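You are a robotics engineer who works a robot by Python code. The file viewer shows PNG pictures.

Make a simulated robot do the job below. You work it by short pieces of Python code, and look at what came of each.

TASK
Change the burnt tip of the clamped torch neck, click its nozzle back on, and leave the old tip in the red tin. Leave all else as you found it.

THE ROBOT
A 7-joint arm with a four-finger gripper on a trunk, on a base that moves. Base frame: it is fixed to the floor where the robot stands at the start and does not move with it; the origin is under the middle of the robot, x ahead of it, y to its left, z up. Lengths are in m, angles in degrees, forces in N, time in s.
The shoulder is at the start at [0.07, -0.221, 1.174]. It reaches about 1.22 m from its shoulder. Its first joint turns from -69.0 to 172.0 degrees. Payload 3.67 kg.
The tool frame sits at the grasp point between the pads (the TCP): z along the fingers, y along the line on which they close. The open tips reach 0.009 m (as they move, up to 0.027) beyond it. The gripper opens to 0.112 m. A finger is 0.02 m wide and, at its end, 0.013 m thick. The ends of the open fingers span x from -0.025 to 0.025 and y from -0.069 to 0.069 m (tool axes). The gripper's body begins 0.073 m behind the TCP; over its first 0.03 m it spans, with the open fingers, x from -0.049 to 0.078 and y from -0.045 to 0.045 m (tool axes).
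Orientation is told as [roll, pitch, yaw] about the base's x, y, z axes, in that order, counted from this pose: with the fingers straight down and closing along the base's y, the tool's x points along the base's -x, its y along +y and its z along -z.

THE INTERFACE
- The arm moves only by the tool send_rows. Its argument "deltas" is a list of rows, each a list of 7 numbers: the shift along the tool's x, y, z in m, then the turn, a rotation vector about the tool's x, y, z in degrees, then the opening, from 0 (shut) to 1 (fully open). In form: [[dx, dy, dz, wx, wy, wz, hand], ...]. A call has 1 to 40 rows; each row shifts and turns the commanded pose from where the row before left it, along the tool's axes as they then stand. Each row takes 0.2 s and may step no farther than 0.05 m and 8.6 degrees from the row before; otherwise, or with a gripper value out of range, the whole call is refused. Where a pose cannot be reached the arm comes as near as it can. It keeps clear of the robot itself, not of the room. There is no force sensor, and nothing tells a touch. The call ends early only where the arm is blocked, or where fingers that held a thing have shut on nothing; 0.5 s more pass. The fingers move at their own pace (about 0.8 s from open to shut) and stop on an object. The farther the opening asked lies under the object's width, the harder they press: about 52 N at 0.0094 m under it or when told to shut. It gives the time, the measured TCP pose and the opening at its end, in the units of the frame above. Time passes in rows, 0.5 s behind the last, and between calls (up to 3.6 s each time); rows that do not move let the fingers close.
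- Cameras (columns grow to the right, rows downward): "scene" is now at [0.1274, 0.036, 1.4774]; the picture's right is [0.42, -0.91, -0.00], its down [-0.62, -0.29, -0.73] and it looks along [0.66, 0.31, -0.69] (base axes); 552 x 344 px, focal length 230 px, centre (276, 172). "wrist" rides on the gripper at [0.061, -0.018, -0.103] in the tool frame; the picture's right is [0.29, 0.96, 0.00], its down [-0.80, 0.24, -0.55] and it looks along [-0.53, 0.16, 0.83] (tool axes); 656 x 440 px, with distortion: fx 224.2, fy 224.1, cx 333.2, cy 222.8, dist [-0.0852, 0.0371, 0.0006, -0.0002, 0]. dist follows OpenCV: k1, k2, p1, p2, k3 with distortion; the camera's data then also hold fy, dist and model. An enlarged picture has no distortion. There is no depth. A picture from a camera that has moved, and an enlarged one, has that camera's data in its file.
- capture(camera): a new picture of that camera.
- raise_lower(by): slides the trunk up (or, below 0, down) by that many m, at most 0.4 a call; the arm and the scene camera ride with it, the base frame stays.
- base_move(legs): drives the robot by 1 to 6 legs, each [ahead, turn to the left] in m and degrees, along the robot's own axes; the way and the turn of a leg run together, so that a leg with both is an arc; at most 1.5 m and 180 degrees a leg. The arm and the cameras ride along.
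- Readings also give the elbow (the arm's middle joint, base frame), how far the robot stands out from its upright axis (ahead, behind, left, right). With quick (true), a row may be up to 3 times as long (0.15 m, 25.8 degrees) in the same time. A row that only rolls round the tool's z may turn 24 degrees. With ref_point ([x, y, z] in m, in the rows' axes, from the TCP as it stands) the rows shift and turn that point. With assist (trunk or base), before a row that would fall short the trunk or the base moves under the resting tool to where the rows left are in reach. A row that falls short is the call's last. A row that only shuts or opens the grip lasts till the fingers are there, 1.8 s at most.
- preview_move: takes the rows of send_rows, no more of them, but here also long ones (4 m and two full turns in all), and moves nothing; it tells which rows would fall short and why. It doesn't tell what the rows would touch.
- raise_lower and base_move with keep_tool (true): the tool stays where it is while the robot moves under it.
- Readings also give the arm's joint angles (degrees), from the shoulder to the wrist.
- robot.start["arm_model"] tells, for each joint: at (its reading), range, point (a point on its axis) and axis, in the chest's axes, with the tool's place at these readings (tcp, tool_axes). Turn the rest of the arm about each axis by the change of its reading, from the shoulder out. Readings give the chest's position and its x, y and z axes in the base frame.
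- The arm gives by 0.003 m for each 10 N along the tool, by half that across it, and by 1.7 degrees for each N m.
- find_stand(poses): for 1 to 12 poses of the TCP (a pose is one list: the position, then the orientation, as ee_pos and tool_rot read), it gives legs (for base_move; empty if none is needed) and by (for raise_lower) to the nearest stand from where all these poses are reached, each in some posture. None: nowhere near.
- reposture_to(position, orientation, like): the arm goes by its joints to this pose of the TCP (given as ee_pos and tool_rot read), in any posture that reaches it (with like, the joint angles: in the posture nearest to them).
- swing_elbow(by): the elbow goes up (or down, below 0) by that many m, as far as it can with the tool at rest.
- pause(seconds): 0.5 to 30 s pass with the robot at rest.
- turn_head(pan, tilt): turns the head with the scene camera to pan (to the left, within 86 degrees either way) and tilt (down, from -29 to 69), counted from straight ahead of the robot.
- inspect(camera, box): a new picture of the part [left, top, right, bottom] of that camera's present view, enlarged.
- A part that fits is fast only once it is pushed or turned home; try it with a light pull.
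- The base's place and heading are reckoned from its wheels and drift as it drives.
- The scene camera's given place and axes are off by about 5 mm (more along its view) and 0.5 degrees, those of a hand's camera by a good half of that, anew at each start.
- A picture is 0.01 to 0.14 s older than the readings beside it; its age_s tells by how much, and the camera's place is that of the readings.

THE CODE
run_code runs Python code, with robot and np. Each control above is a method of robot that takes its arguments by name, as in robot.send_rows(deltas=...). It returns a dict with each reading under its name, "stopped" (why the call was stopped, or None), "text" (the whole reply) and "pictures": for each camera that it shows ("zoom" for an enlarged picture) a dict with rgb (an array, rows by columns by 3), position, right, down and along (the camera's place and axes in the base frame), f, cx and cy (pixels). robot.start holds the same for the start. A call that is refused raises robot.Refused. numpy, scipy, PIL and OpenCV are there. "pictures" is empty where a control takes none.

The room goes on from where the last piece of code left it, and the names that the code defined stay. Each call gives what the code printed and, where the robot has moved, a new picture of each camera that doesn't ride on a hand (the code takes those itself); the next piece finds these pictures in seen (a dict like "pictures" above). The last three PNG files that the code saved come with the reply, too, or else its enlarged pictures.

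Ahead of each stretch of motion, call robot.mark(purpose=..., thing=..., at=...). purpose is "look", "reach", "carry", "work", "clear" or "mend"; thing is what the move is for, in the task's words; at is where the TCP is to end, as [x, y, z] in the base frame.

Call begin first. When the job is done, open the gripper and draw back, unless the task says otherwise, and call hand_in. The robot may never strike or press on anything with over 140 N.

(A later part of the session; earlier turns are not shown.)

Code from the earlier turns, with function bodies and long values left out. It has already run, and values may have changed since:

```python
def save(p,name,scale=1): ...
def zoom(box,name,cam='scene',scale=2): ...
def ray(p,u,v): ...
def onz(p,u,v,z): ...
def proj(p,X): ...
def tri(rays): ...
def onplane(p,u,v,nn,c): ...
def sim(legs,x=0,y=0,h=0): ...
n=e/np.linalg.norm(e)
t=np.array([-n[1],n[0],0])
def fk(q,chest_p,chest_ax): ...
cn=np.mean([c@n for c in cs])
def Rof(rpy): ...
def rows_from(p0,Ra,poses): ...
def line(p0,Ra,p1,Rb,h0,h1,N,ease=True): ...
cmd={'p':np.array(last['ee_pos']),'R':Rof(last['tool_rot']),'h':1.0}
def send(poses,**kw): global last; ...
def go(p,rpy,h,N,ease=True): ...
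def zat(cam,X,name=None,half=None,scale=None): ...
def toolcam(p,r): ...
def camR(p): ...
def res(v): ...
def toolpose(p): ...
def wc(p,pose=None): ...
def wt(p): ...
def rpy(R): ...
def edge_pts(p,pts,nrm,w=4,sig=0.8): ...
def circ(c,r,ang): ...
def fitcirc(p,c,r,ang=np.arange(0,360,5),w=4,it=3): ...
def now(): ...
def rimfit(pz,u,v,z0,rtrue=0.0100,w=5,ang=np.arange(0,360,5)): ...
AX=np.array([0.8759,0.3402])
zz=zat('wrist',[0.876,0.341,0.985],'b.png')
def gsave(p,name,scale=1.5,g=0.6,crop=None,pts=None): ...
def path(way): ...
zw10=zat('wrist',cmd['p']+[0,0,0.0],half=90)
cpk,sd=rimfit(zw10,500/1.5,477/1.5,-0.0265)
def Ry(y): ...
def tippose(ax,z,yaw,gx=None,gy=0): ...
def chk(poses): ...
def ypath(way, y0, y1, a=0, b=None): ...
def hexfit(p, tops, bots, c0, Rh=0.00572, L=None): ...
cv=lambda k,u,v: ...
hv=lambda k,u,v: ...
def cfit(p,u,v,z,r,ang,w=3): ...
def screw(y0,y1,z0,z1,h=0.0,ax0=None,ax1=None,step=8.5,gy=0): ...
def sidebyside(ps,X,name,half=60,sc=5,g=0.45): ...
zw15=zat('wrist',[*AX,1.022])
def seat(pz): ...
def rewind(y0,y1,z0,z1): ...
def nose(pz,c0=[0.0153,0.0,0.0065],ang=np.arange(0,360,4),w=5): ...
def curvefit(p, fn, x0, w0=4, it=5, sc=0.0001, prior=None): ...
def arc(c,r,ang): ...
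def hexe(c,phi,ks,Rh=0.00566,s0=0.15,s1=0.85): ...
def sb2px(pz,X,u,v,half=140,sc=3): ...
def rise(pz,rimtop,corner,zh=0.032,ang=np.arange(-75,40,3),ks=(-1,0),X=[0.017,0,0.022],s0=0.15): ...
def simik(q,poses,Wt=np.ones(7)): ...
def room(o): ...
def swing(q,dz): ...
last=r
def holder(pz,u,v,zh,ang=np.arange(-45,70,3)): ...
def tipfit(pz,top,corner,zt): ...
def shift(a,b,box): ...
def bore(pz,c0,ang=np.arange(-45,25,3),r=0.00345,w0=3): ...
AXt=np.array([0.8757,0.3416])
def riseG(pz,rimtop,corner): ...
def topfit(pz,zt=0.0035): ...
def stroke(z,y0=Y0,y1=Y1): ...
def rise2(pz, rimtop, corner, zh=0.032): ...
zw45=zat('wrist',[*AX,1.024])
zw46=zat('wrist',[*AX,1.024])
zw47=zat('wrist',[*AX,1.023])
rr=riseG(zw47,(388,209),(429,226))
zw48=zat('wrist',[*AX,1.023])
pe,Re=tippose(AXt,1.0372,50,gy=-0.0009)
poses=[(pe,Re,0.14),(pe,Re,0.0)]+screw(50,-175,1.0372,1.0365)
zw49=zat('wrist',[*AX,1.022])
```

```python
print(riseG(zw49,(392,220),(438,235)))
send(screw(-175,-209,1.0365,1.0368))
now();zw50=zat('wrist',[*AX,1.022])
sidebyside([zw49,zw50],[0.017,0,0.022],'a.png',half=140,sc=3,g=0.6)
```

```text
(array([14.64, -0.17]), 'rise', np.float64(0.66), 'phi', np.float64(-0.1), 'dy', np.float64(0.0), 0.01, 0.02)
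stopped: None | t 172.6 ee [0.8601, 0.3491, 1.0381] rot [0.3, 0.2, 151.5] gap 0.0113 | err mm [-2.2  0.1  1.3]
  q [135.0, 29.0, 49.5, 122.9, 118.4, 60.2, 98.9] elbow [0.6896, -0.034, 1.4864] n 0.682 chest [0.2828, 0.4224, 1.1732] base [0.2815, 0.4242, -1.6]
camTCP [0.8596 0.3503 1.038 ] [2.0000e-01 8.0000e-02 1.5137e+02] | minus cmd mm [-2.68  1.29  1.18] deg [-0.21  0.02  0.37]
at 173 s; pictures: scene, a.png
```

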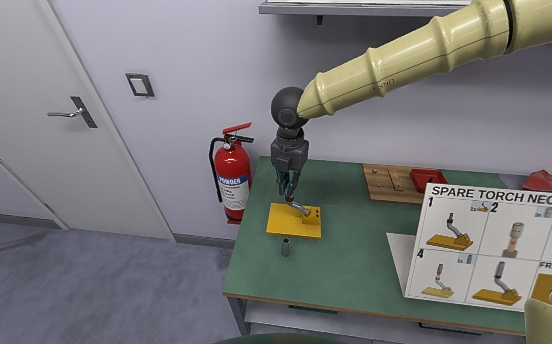

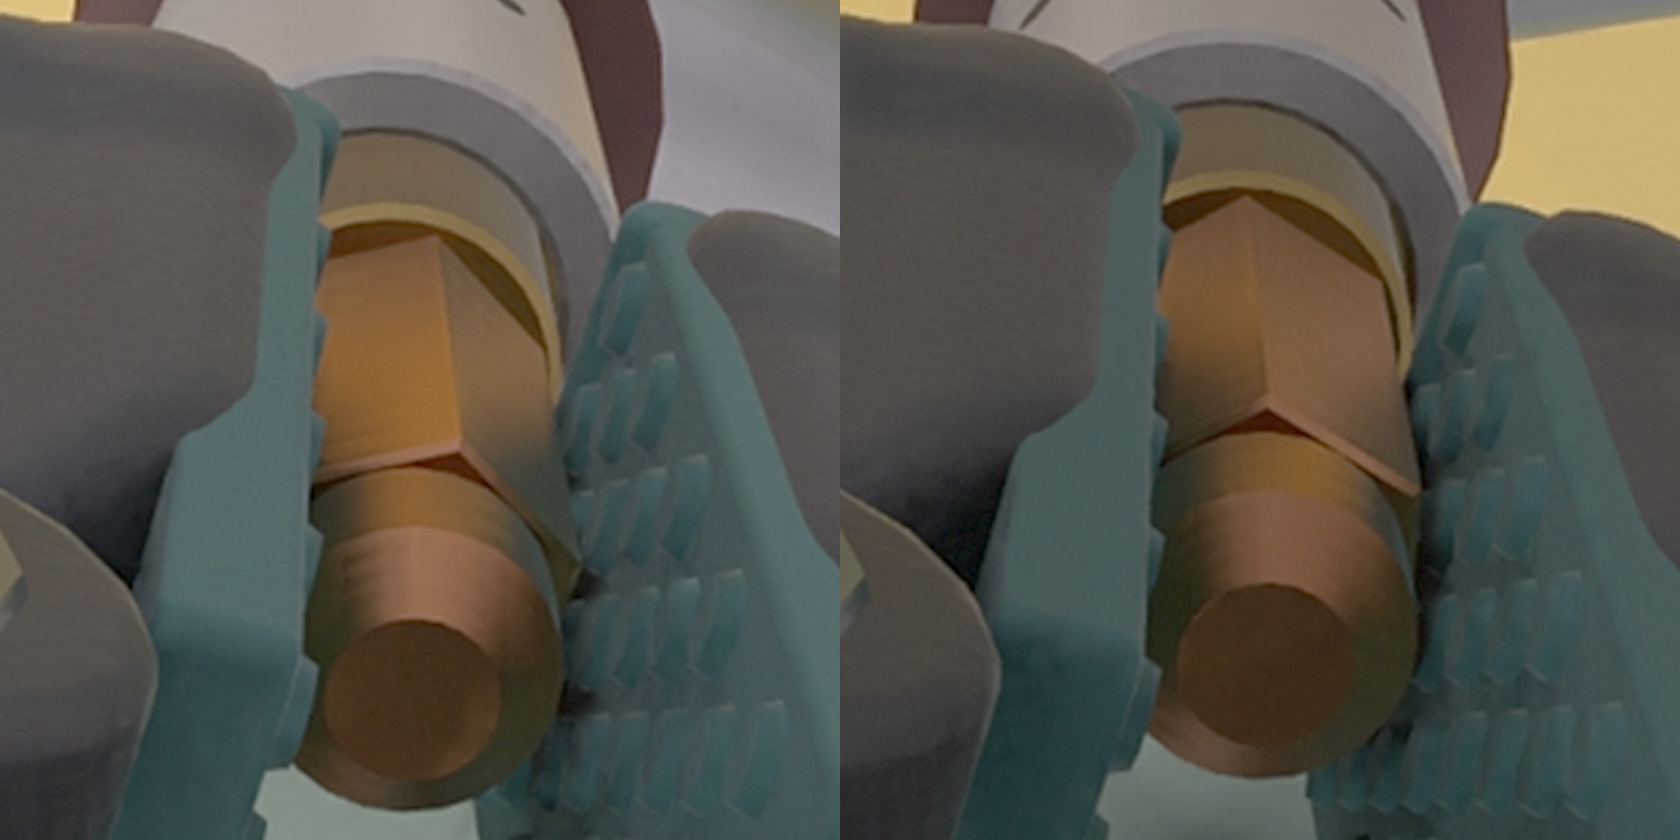

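```python
def rise3(pz,rimtop,corner,zh=0.032):
    p=wt(pz);X=[0.017,0,0.022]
    c=onz(p,*sb2px(pz,X,*rimtop),zh)-0.00577*np.array([np.cos(np.radians(-17)),np.sin(np.radians(-17)),0])
    x,e1=curvefit(p,lambda v:arc([v[0],v[1],zh],0.00577,np.r_[np.arange(-42,-28,2),np.arange(-2,28,2)]),c[:2],w0=2)
    h=onz(p,*sb2px(pz,X,*corner),zh-0.0005);ph=np.degrees(np.arctan2(h[1]-x[1],h[0]-x[0]))
    y,e2=curvefit(p,lambda v:hexe([x[0],x[1]+v[2],v[0]],v[1]*1e4,(-1,0),s0=0.55,s1=0.8),[zh-0.0005,ph/1e4,0],w0=1.75)
    return np.round(x*1000,2),'rise',round((zh-y[0])*1000,2),'phi',round(ph,1),round(y[1]*1e4,1),round(e1,2),round(e2,2)
print(rise3(zw50,(400,188),(408,196)))
GX=0.0157
send(screw(-209,-217.5,1.0368,1.0372)+[(*tippose(AXt,1.041,-217.5),0.0)])
now();zw51=zat('wrist',[*AX,1.022])
sidebyside([zw50,zw51],[0.017,0,0.022],'a.png',half=140,sc=3,g=0.6)
zs51=zat('scene',[0.8753,0.3371,0.95]);gsave(zs51,'c.png',2)
```

```text
(array([15.8 , -0.16]), 'rise', np.float64(0.63), 'phi', np.float64(-13.7), np.float64(-15.0), 0.01, 0.02)
stopped: None | t 173.3 ee [0.8624, 0.3505, 1.0393] rot [0.3, -0.1, 143.0] gap 0.0113 | err mm [-0.8 -0.7 -1.7]
  q [136.0, 28.0, 48.4, 122.6, 119.8, 59.0, 106.4] elbow [0.6865, -0.027, 1.4946] n 0.678 chest [0.283, 0.4231, 1.1731] base [0.2815, 0.4242, -1.6]
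camTCP [0.8617 0.3523 1.0391] [  0.3   -0.27 143.06] | minus cmd mm [-1.53  1.17 -1.92] deg [-0.08  0.39  0.56]
at 173 s; pictures: scene, a.png, c.png
```

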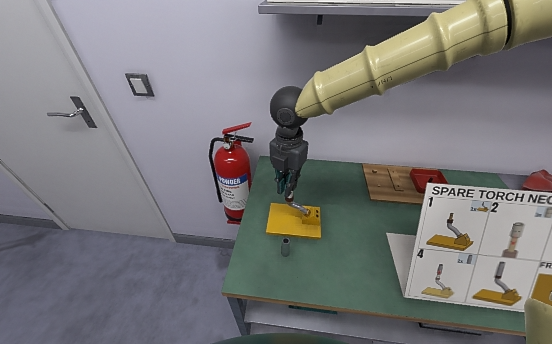

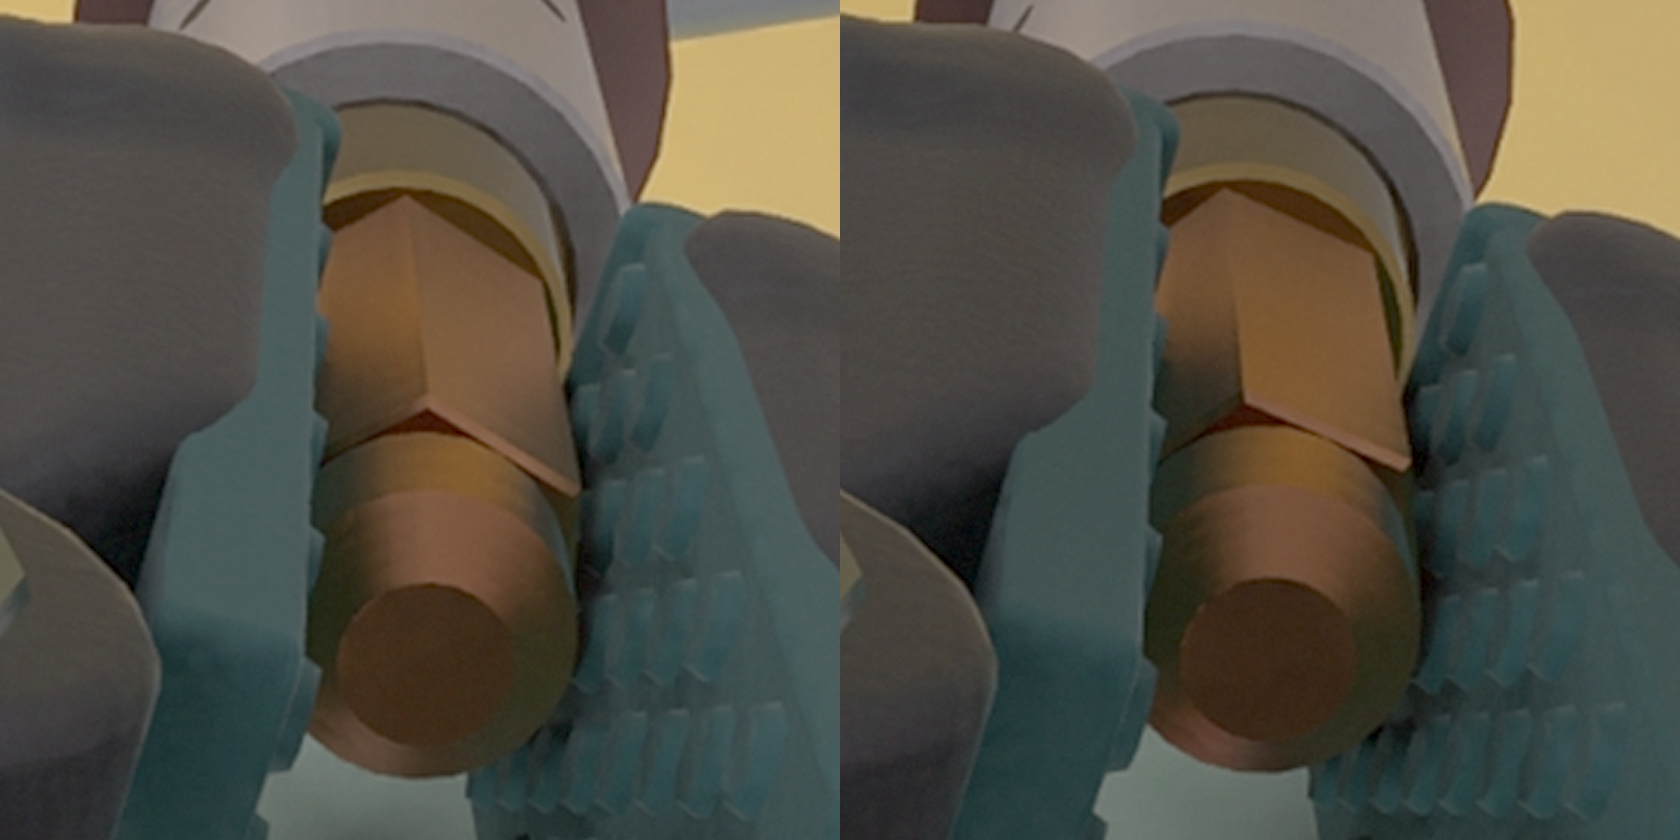

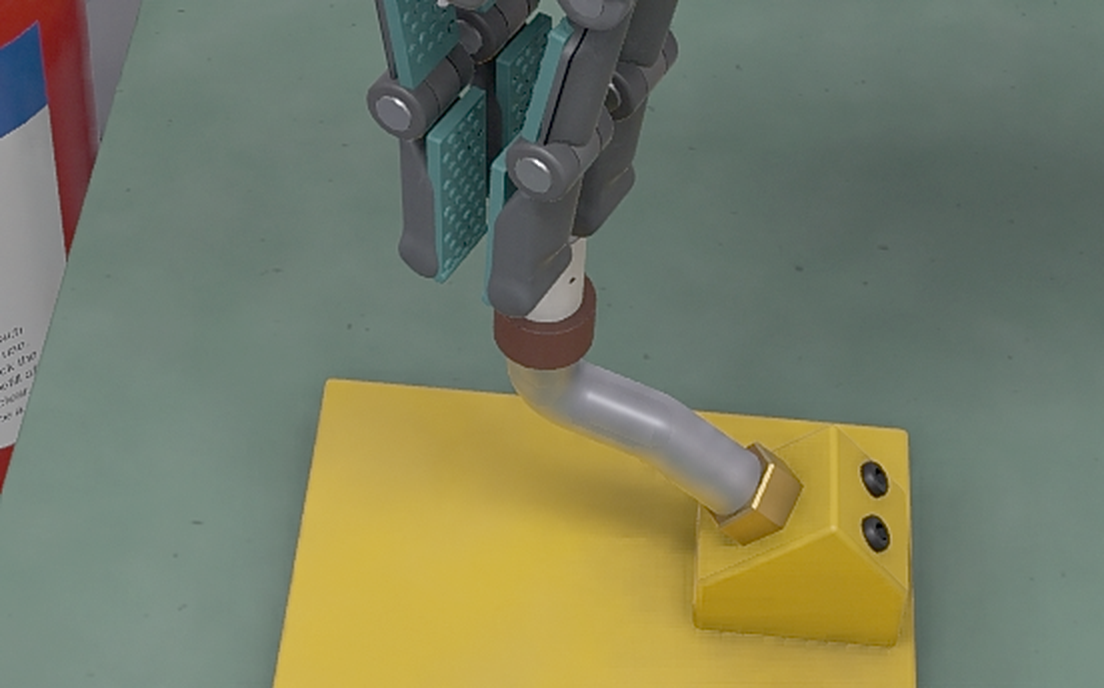

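```python
print(rise3(zw51,(402,180),(386,187)))
pe,Re=tippose(AXt,1.038,-217.5)
robot.mark(purpose='clear',thing='new tip',at=[pe[0],pe[1],1.075])
send([(pe,Re,0.15),(pe,Re,0.4)])
YN=-101;PN=np.array([0.7622,0.3619,0.887])
robot.mark(purpose='reach',thing='nozzle',at=list(PN))
poses=ypath([(pe+[0,0,0.037],0.42,3),([0.81,0.357,1.078],0.45,3),([0.764,0.3617,1.01],0.45,3),(PN+[0,0,0.06],0.45,3),(PN,0.42,4)],-217.5,YN,0,15)
room(simik(last['joint angles'],poses));chk(poses)
# clearance of the hand camera and the fingers to the torch
for p_,R_,h_ in poses:
    c=p_+R_@[0.072,-0.022,-0.115];print(np.round([p_[2],np.hypot(*(p_[:2]-AXt)),c[2],np.hypot(*(c[:2]-AXt))],3),end=' ')
```

```text
(array([16.09, -0.17]), 'rise', np.float64(0.59), 'phi', np.float64(-22.2), np.float64(-22.8), 0.0, 0.02)
stopped: None | t 174.9 ee [0.8628, 0.3527, 1.0422] rot [0.1, 0.3, 143.1] gap 0.0449 | err mm [-0.4  1.5  4.2]
  q [136.1, 27.8, 48.4, 122.6, 119.5, 58.9, 106.7] elbow [0.6861, -0.0283, 1.4969] n 0.678 chest [0.283, 0.4243, 1.1722] base [0.2815, 0.4242, -1.6]
axis to card top 0.177, to shelf 0.117 end q [117.  30.  53. 135.  91.  58.  17.] elbow [ 0.765 -0.048  1.361]
16 rows; max step 0.0334 8.3 every row is in reach
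[1.047 0.016 1.162 0.061] [1.065 0.016 1.18  0.062] [1.075 0.016 1.19  0.064] [1.077 0.025 1.192 0.056] [1.078 0.046 1.193 0.045] [1.078 0.067 1.193 0.048] [1.065 0.086 1.18  0.063] [1.037 0.105 1.152 0.084] [1.01  0.113 1.125 0.101] [0.988 0.114 1.103 0.112] [0.966 0.115 1.081 0.123] [0.947 0.115 1.062 0.132] [0.928 0.115 1.043 0.142] [0.908 0.115 1.023 0.15 ] [0.893 0.115 1.008 0.154] [0.887 0.115 1.002 0.154]
at 175 s; pictures: scene
```

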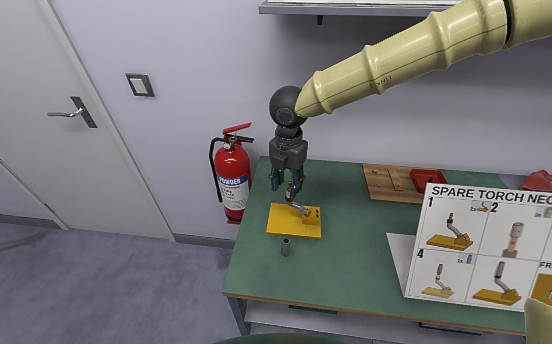

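```python
now()
send(poses)
T,R,W14=now();gsave(W14,'a.png')
zw52=zat('wrist',cmd['p']+[0,0,0.003],half=90);gsave(zw52,'b.png')
```

```text
camTCP [0.8622 0.3533 1.0402] [1.0000e-02 1.2000e-01 1.4304e+02] | minus cmd mm [-1.05  2.1   2.18] deg [-0.08 -0.09  0.54]
stopped: None | t 178.5 ee [0.7618, 0.3625, 0.8893] rot [0.4, -0.3, -100.8] gap 0.0476 | err mm [-0.4  0.6  2.3]
  q [117.0, 29.8, 52.9, 135.4, 91.2, 58.4, 16.8] elbow [0.7627, -0.0441, 1.3656] n 0.756 chest [0.2825, 0.4248, 1.1737] base [0.2815, 0.4242, -1.6]
camTCP [0.7601 0.3625 0.8889] [   0.31   -0.33 -100.76] | minus cmd mm [-2.14  0.57  1.85] deg [-0.38 -0.24  0.24]
at 179 s; pictures: scene, a.png, b.png
```

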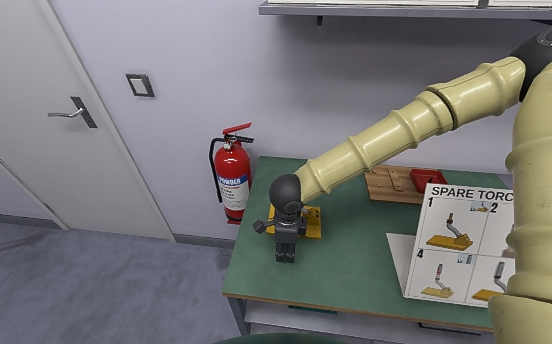

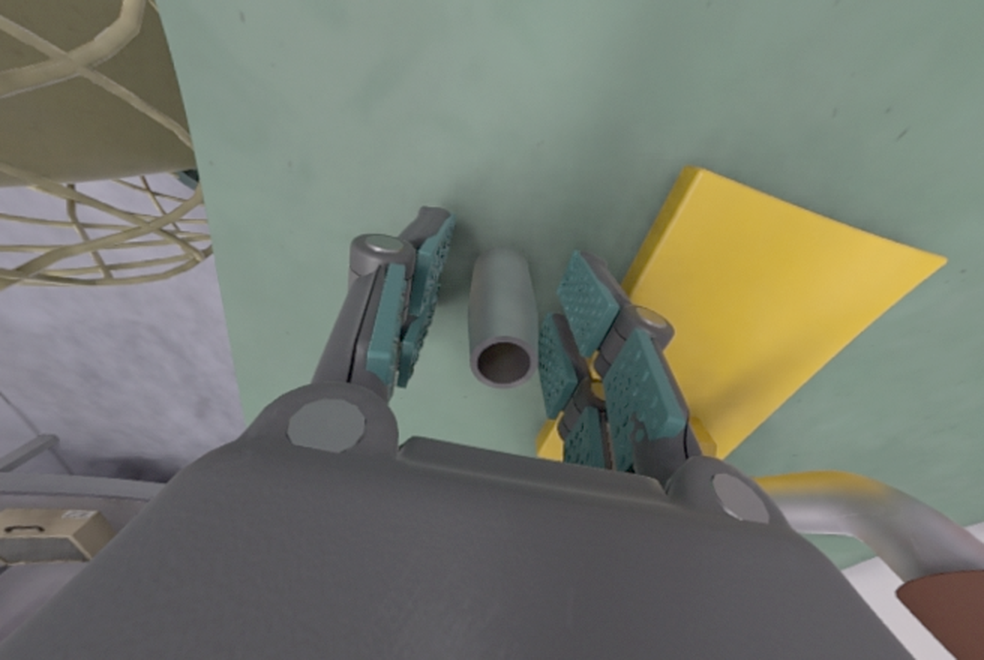

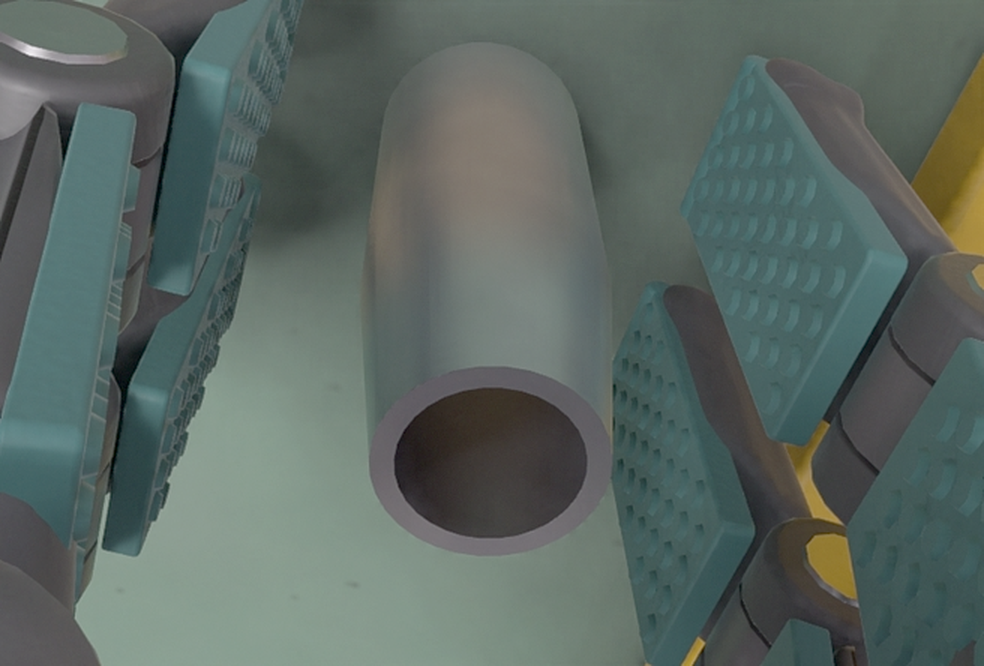

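```python
c,sd=rimfit(zw52,491/1.5,466/1.5,-0.025,0.00793);print(c,sd)
assert sd<0.08 and np.abs(c[:2]).max()<0.004
RN=Ry(YN);pg=cmd['p']+RN@[c[0],c[1],c[2]+0.028]
send([(pg,RN,0.3),(pg,RN,0.0)])
zw53=zat('wrist',cmd['p']+[0,0,0.003],half=90);c,sd=rimfit(zw53,*proj(wt(zw53),[0,0,-0.028]),-0.028,0.00793);print(c,sd)
gsave(zw53,'a.png')
```

```text
[ 0.0004741   0.00133707 -0.02542319] 0.029699806782655398
stopped: None | t 179.2 ee [0.7625, 0.3624, 0.8865] rot [0.5, -0.3, -100.9] gap 0.023 | err mm [-1.1  0.3  2.1]
  q [116.8, 29.7, 52.8, 135.2, 91.0, 58.2, 16.8] elbow [0.7651, -0.0431, 1.3641] n 0.758 chest [0.2823, 0.4248, 1.1737] base [0.2815, 0.4242, -1.6]
[-0.0005994   0.00035562 -0.02750714] 0.026400754365919172
at 179 s; pictures: scene, a.png
```

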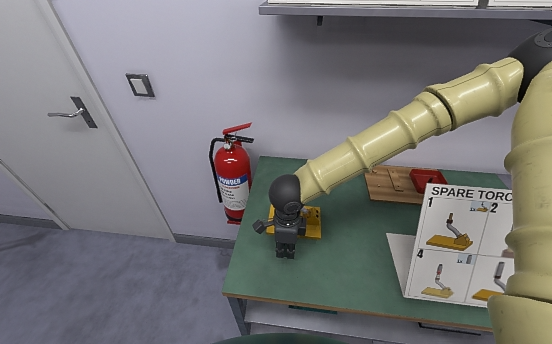

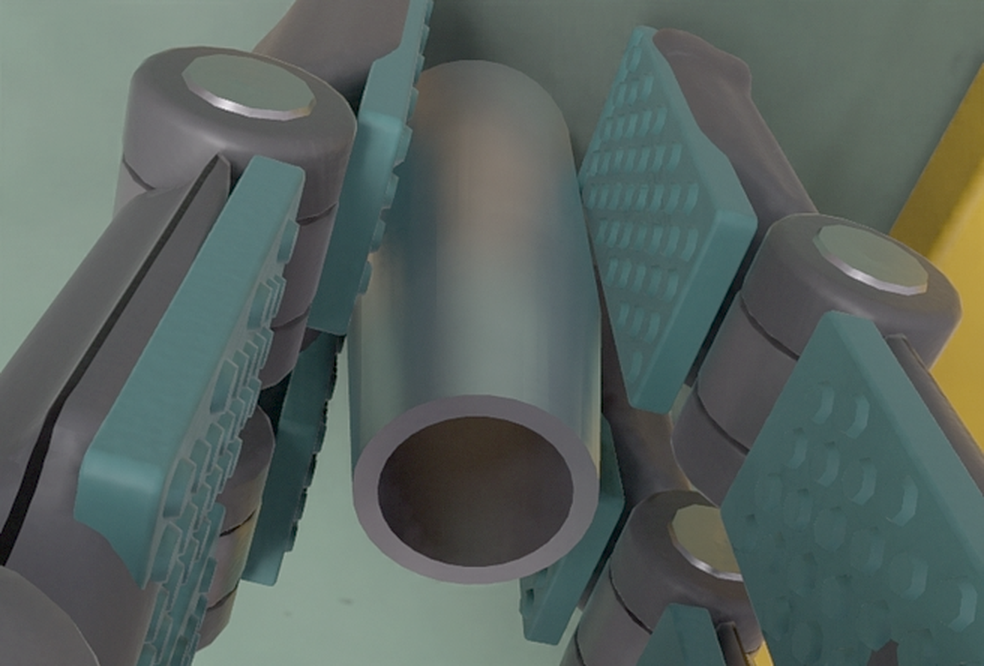

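```python
AXz=np.array([0.8759,0.3410])
robot.mark(purpose='carry',thing='nozzle',at=[*AXz,1.012])
poses=path([(pg+[0,0,0.10],RN,0,4),([0.785,0.358,1.07],RN,0,3),([0.84,0.347,1.090],RN,0,3),([*AXz,1.086],RN,0,3),([*AXz,1.081],RN,0,1)])
room(simik(last['joint angles'],poses));chk(poses)
send(poses)
T,R,W15=now()
zw54=zat('wrist',[*AX,1.02]);gsave(zw54,'a.png')
zw55=zat('wrist',cmd['p']+[0,0,0.003],half=90);print(rimfit(zw55,*proj(wt(zw55),[0,0,-0.028]),-0.028,0.00793))
zs54=zat('scene',[0.8753,0.3371,1.02]);gsave(zs54,'b.png',4,crop=(180,40,380,300))
```

```text
axis to card top 0.182, to shelf 0.109 end q [127.  36.  63. 120. 115.  73.  -7.] elbow [ 0.699 -0.089  1.427]
14 rows; max step 0.0339 0.0 every row is in reach
stopped: None | t 182.5 ee [0.8753, 0.3432, 1.0852] rot [0.2, -0.4, -100.8] gap 0.023 | err mm [-0.6  2.2  4.2]
  q [127.4, 35.7, 63.2, 120.1, 114.8, 73.7, -7.2] elbow [0.6949, -0.0869, 1.4291] n 0.698 chest [0.2829, 0.4236, 1.1714] base [0.2815, 0.4242, -1.6]
camTCP [0.8748 0.3433 1.0841] [   0.13   -0.29 -100.81] | minus cmd mm [-1.1   2.29  3.06] deg [-0.31 -0.07  0.19]
(array([-0.00048301,  0.0003077 , -0.02759961]), np.float64(0.024300104704216837))
at 182 s; pictures: scene, a.png, b.png
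```

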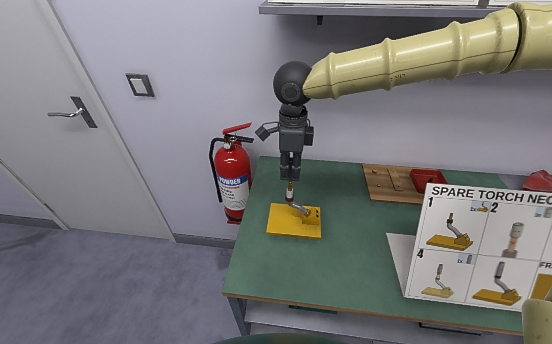

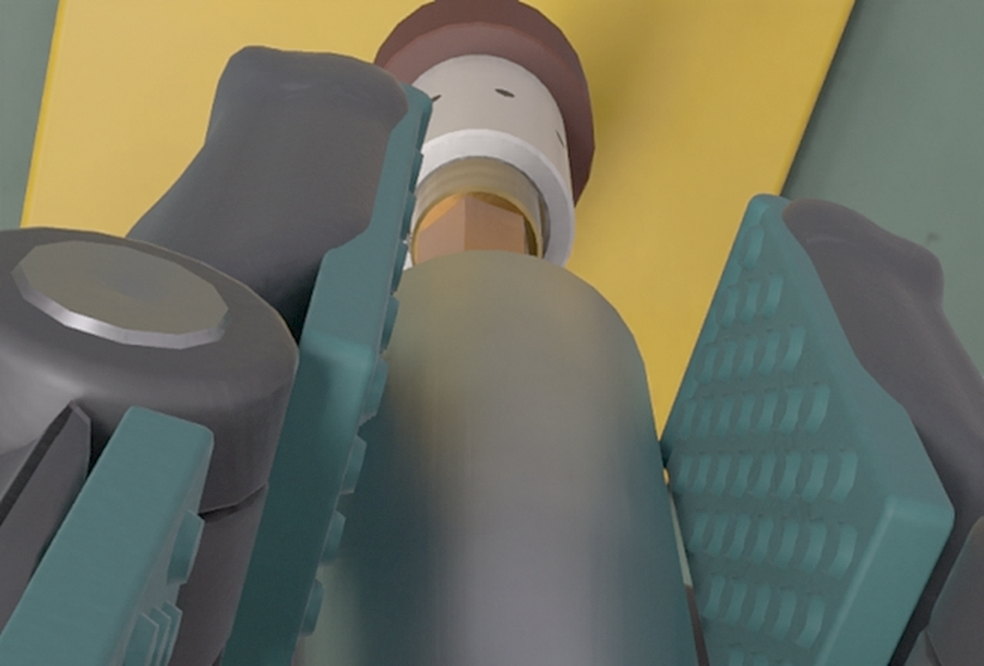

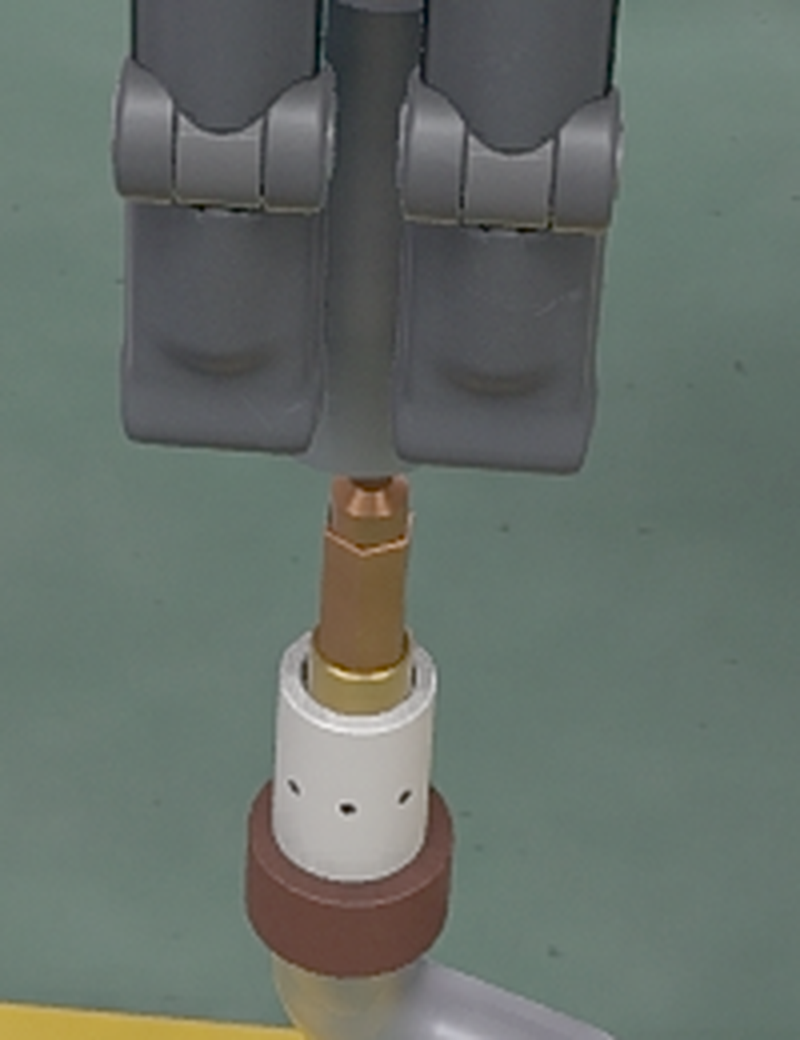

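```python
def ring(pz,u,v,z,r,ang,w0=2.5):
    p=wt(pz);c=onz(p,u,v,z)-r*np.array([np.cos(np.radians(-17)),np.sin(np.radians(-17)),0])
    x,e=curvefit(p,lambda v:arc([v[0],v[1],z],r,ang),c[:2],w0=w0);return np.round(x*1000,2),round(e,2)
for z in (0.082,0.083,0.084): print(z,'diffuser',ring(zw54,477/1.5,128/1.5,z+0.0005,0.0095,np.arange(-50,80,3)),ring(zw54,478/1.5,156/1.5,z,0.00704,np.arange(-60,80,3)),'holder',ring(zw54,477/1.5,192/1.5,z-0.006,0.00577,np.arange(-70,60,3)))
print('nozzle bottom',ring(zw54,488/1.5,250/1.5,0.0424,0.0125,np.arange(-45,50,3)))
print('when it was on the neck',ring(zz,470/1.5,107/1.5,0.0428,0.0125,np.arange(-50,50,3)))
# scene: sideways offset of the finger gap's middle from the tip
a_=onplane(zs54,180+357/4,40+440/4,n,cn-0.018);b_=onplane(zs54,180+371/4,40+485/4,n,cn);print((a_-b_)@t)
```

```text
0.082 diffuser (array([-0.89, -0.84]), 0.22) (array([-0.75, -0.85]), 0.01) holder (array([-0.99, -0.9 ]), 0.0)
0.083 diffuser (array([-1.16, -0.75]), 0.21) (array([-1.03, -0.75]), 0.01) holder (array([-1.28, -0.81]), 0.01)
0.084 diffuser (array([-1.43, -0.65]), 0.01) (array([-1.31, -0.65]), 0.03) holder (array([-1.58, -0.72]), 0.24)
nozzle bottom (array([-1.14,  0.33]), 0.29)
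when it was on the neck (array([-1.12,  0.52]), 0.49)
0.0012388613514226893
at 182 s; pictures: none, as the robot has not moved
```

```python
p1=cmd['p']+RN@[-0.0011,-0.00075,0.038]
go(p1,RN,0,4)
now();zw56=zat('wrist',[*AX,1.005]);gsave(zw56,'a.png')
zs56=zat('scene',[0.8753,0.3371,1.0]);gsave(zs56,'b.png',4,crop=(180,40,380,300))
```

```text
stopped: None | t 183.6 ee [0.8746, 0.3428, 1.0454] rot [0.2, -0.4, -100.8] gap 0.023 | err mm [-0.4  2.7  2.4]
  q [125.2, 35.4, 61.2, 121.3, 111.5, 70.9, -5.8] elbow [0.7075, -0.0843, 1.4138] n 0.71 chest [0.283, 0.4235, 1.1714] base [0.2815, 0.4242, -1.6]
camTCP [0.8725 0.342  1.0459] [ 1.0000e-01 -2.7000e-01 -1.0075e+02] | minus cmd mm [-2.42  1.98  2.93] deg [-0.29 -0.05  0.25]
at 184 s; pictures: scene, a.png, b.png
```

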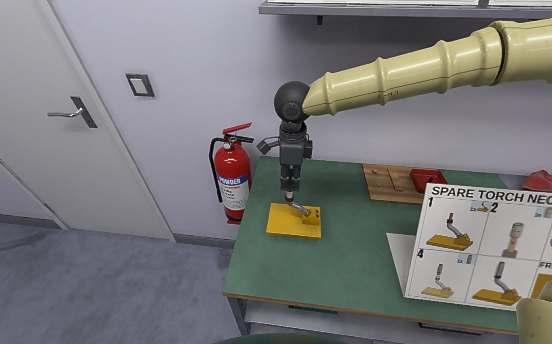

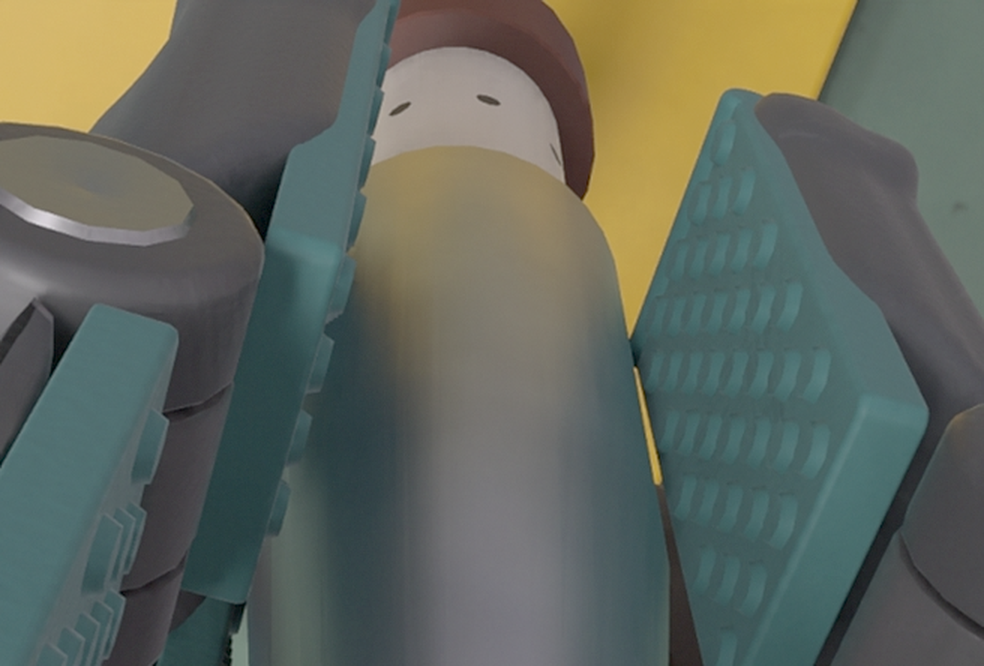

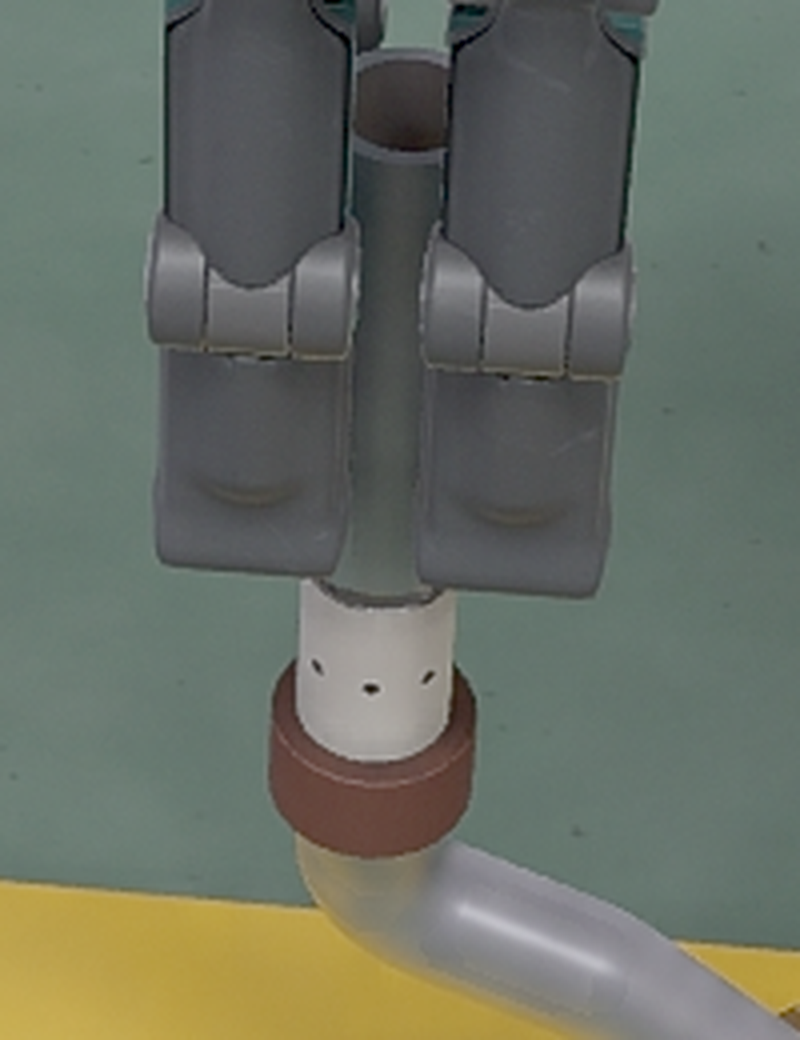

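```python
print('dif bottom before',ring(zw54,478/1.5,54/1.5,0.083+0.028,0.0095,np.arange(-50,50,3)))
for z in (0.0435,0.0445): print('dif bottom now',ring(zw56,454/1.5,46/1.5,z+0.028,0.0095,np.arange(-45,50,3)))
print('nozzle bottom',ring(zw56,460/1.5,145/1.5,0.0424,0.0125,np.arange(-45,50,3)),ring(zw56,460/1.5,145/1.5,0.0395,0.0125,np.arange(-45,50,3)))
a_=onplane(zs56,180+382/4,40+560/4,n,cn-0.018);b_=onplane(zs56,180+377/4,40+640/4,n,cn);print((a_-b_)@t)
a_=onplane(zs54,180+357/4,40+440/4,n,cn-0.018);b_=onplane(zs54,180+354/4,40+760/4,n,cn);print((a_-b_)@t)
```

```text
dif bottom before (array([-1.3 , -0.76]), 0.01)
dif bottom now (array([ 0.35, -0.25]), 0.01)
dif bottom now (array([ 0.07, -0.16]), 0.01)
nozzle bottom (array([-1.16,  0.38]), 0.5) (array([-0.23,  0.  ]), 0.23)
-0.0006650535677523587
0.0011277251909947348
at 184 s; pictures: none, as the robot has not moved
```

```python
p2=cmd['p']+RN@[0.0005,-0.0001,0];ZS=p2[2]-0.0332
robot.mark(purpose='work',thing='nozzle',at=[p2[0],p2[1],ZS])
send([(p2-[0,0,d],RN,0) for d in (0.002,0.005,0.009,0.015,0.022,0.027)])
now();zw57=zat('wrist',cmd['p']+[0,0,0.003],half=90);gsave(zw57,'a.png')
print(rimfit(zw57,*proj(wt(zw57),[0,0,-0.028]),-0.028,0.00793))
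zs57=zat('scene',[0.8753,0.3371,1.0]);gsave(zs57,'b.png',4,crop=(180,40,380,300))
```

```text
stopped: None | t 185.2 ee [0.8748, 0.3433, 1.0242] rot [0.5, -0.3, -100.9] gap 0.023 | err mm [-0.2  2.7  8.2]
  q [124.0, 34.8, 60.0, 121.8, 109.3, 69.2, -4.7] elbow [0.7181, -0.0799, 1.4066] n 0.72 chest [0.2826, 0.424, 1.1734] base [0.2815, 0.4242, -1.6]
camTCP [0.8728 0.3439 1.0244] [   0.44   -0.33 -100.8 ] | minus cmd mm [-2.1   3.35  8.4 ] deg [-0.41 -0.37  0.2 ]
(array([-0.00050046,  0.00031506, -0.02758114]), np.float64(0.027588365759480704))
at 185 s; pictures: scene, a.png, b.png
```

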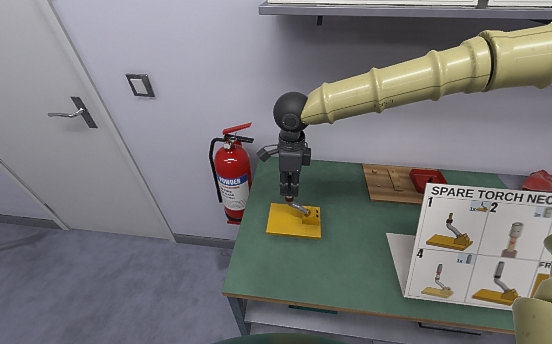

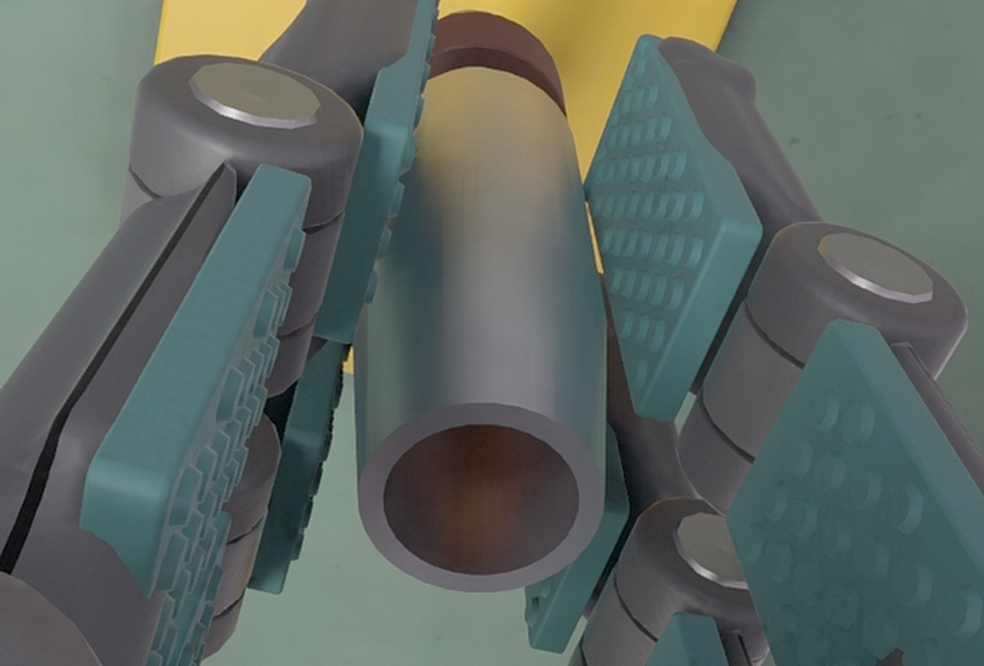

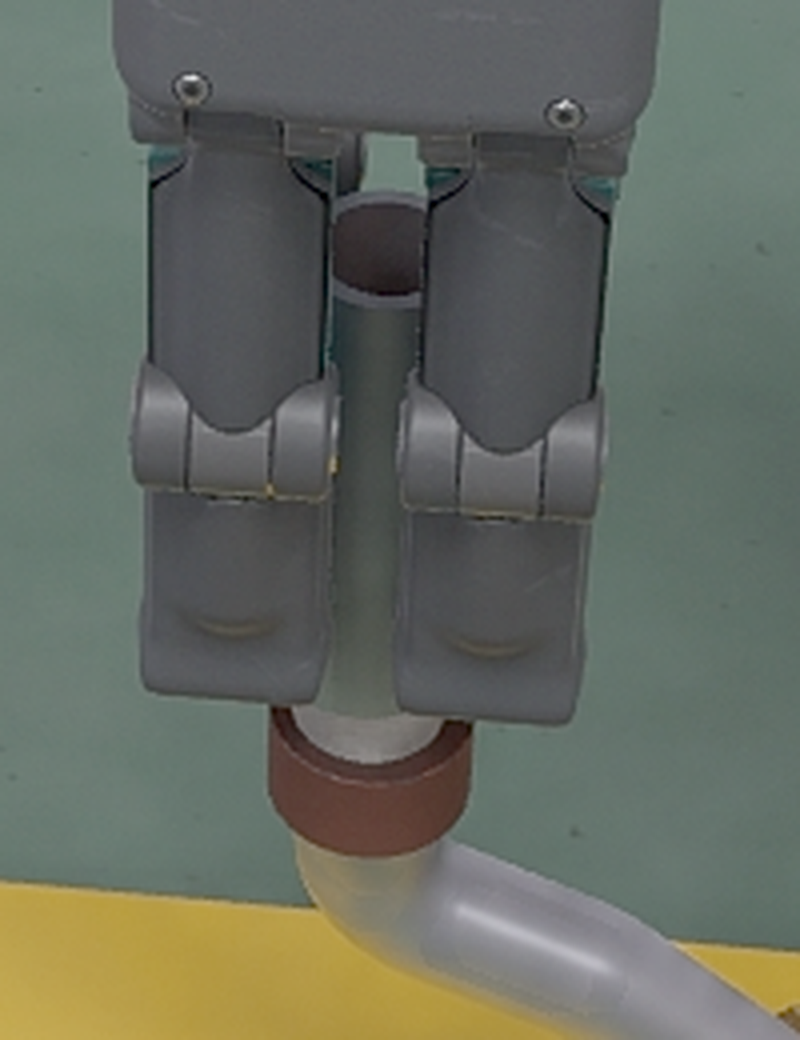

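```python
zw58=zat('wrist',[*AX,0.99]);gsave(zw58,'a.png',g=0.5)
now()
for nm,pz,(u,v),(u2,v2) in [('now',zs57,(386,250),(370,715)),('before',zs56,(410,106),(374,715))]:
    a_=onplane(pz,180+u/4,40+v/4,n,cn);b_=onplane(pz,180+u2/4,40+v2/4,n,cn);print(nm,(a_-b_)@t,a_[2],b_[2])
a_=onplane(zs57,180+358/4,40+680/4,n,cn-0.018);b_=onplane(zs57,180+370/4,40+715/4,n,cn);print('finger gap',(a_-b_)@t)
# length of the cone, from the parked nozzle
p=wt(zw10);print([tri([ray(p,u/1.5,v/1.5),(cpk+d,np.array([0,0,1.]))])[0][2]-cpk[2] for u,v,d in [(378,300,np.array([-0.0012,-0.0124,0])),(625,303,np.array([0.006,0.011,0]))]])
gsave(zs57,'b.png',10,0.6,crop=(225,190,325,265))
gsave(zs57,'c.png',10,0.6,crop=(225,65,325,140))
```

```text
camTCP [0.8728 0.3439 1.0244] [   0.44   -0.33 -100.8 ] | minus cmd mm [-2.1   3.35  8.4 ] deg [-0.41 -0.37  0.2 ]
now 0.001207857045587101 1.0462528622119696 0.9671210475177213
before -6.772039019973846e-05 1.0683819749668984 0.9670472228964818
finger gap 0.0010214078886013284
[np.float64(0.025287563740446637), np.float64(0.024333448212650197)]
at 185 s; pictures: a.png, b.png, c.png
```

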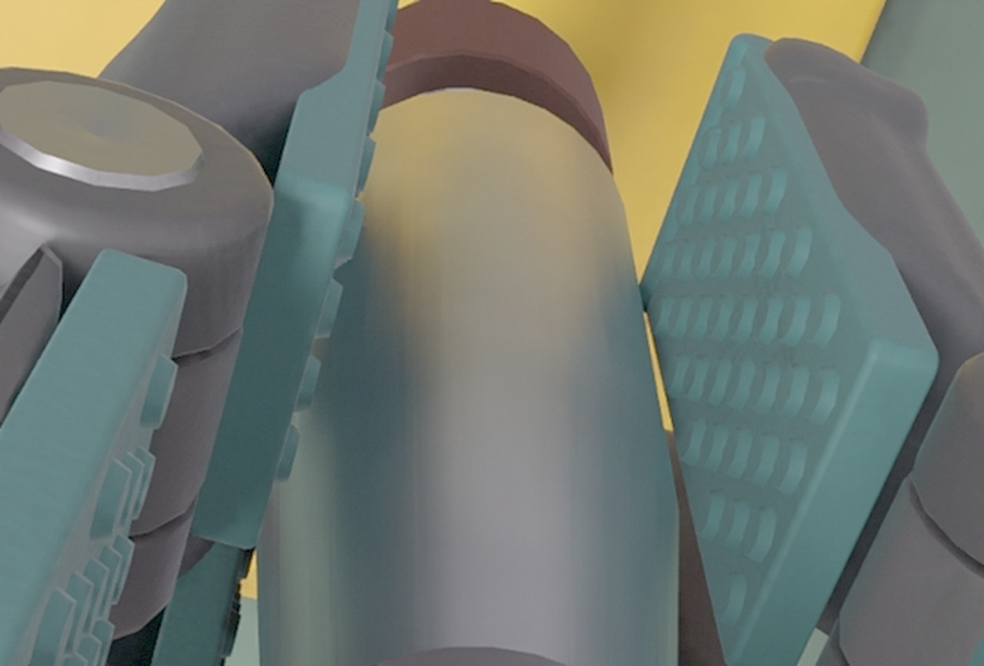

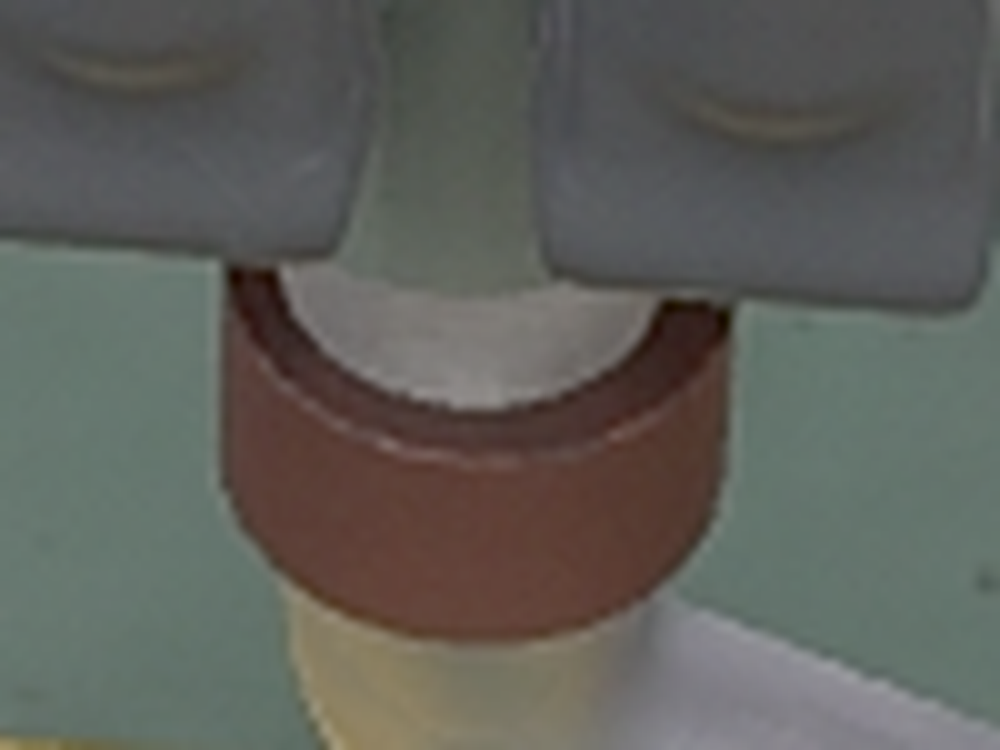

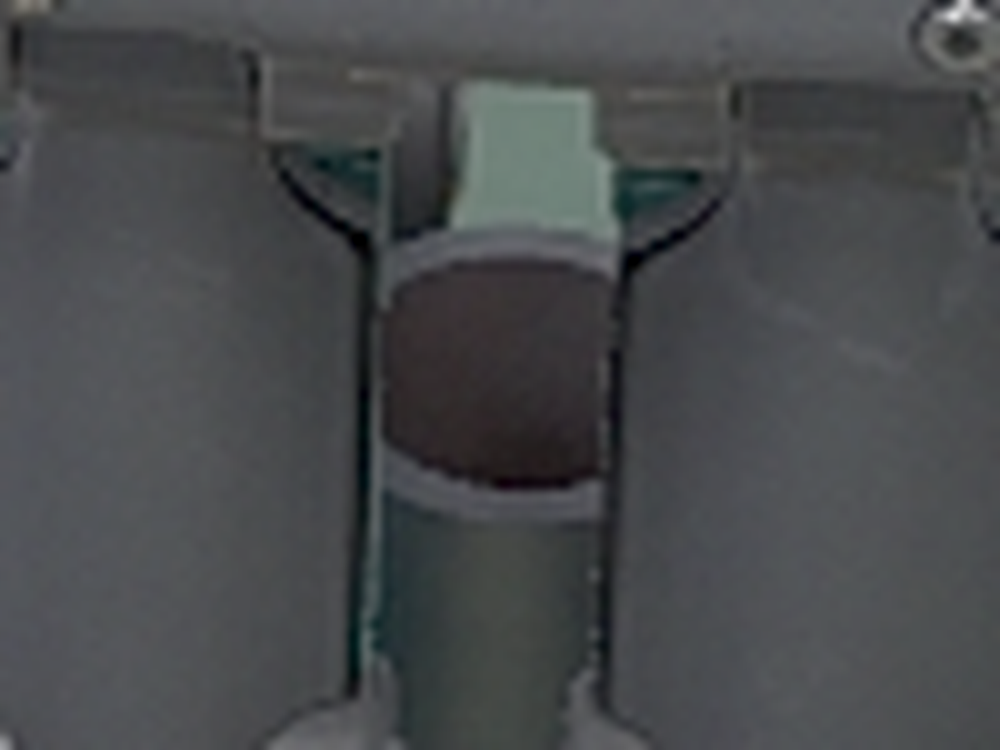

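```python
def collar(pz,z,c0):
    p=wt(pz);best=None
    for dx in (-0.0005,0,0.0005):
      for dy in (-0.0005,0,0.0005):
        x,e=curvefit(p,lambda v:arc([v[0],v[1],z],0.0127,np.arange(-42,52,2)),np.array(c0)+[dx,dy],w0=3,it=4)
        if best is None or e<best[1]: best=(x,e)
    return best
for nm,pz,z,c0 in [('54',zw54,0.111,[-0.0013,-0.0008]),('56',zw56,0.072,[0.0002,-0.0002]),('58',zw58,0.0505,[-0.001,0])]:
    x,e=collar(pz,z,c0);print(nm,np.round(x*1000,2),round(e,2))
    if nm!='54':
        u,v=proj(wt(pz),[*x,z]).astype(int);gsave(pz,nm+'.png',4,0.5,crop=(u-125,0,u+125,160),pts=proj(wt(pz),circ([*x,z],0.0127,np.arange(-60,90,5))))
print(ring(zw58,468/1.5,86/1.5,0.0505,0.0095,np.arange(-28,-5,1),w0=1.5))
```

```text
54 [-1.22 -0.83] 0.24
56 [-0.08 -0.4 ] 0.27
58 [-1.11 -0.19] 0.26
(array([-0.94, -0.12]), 0.21)
at 185 s; pictures: 56.png, 58.png
```

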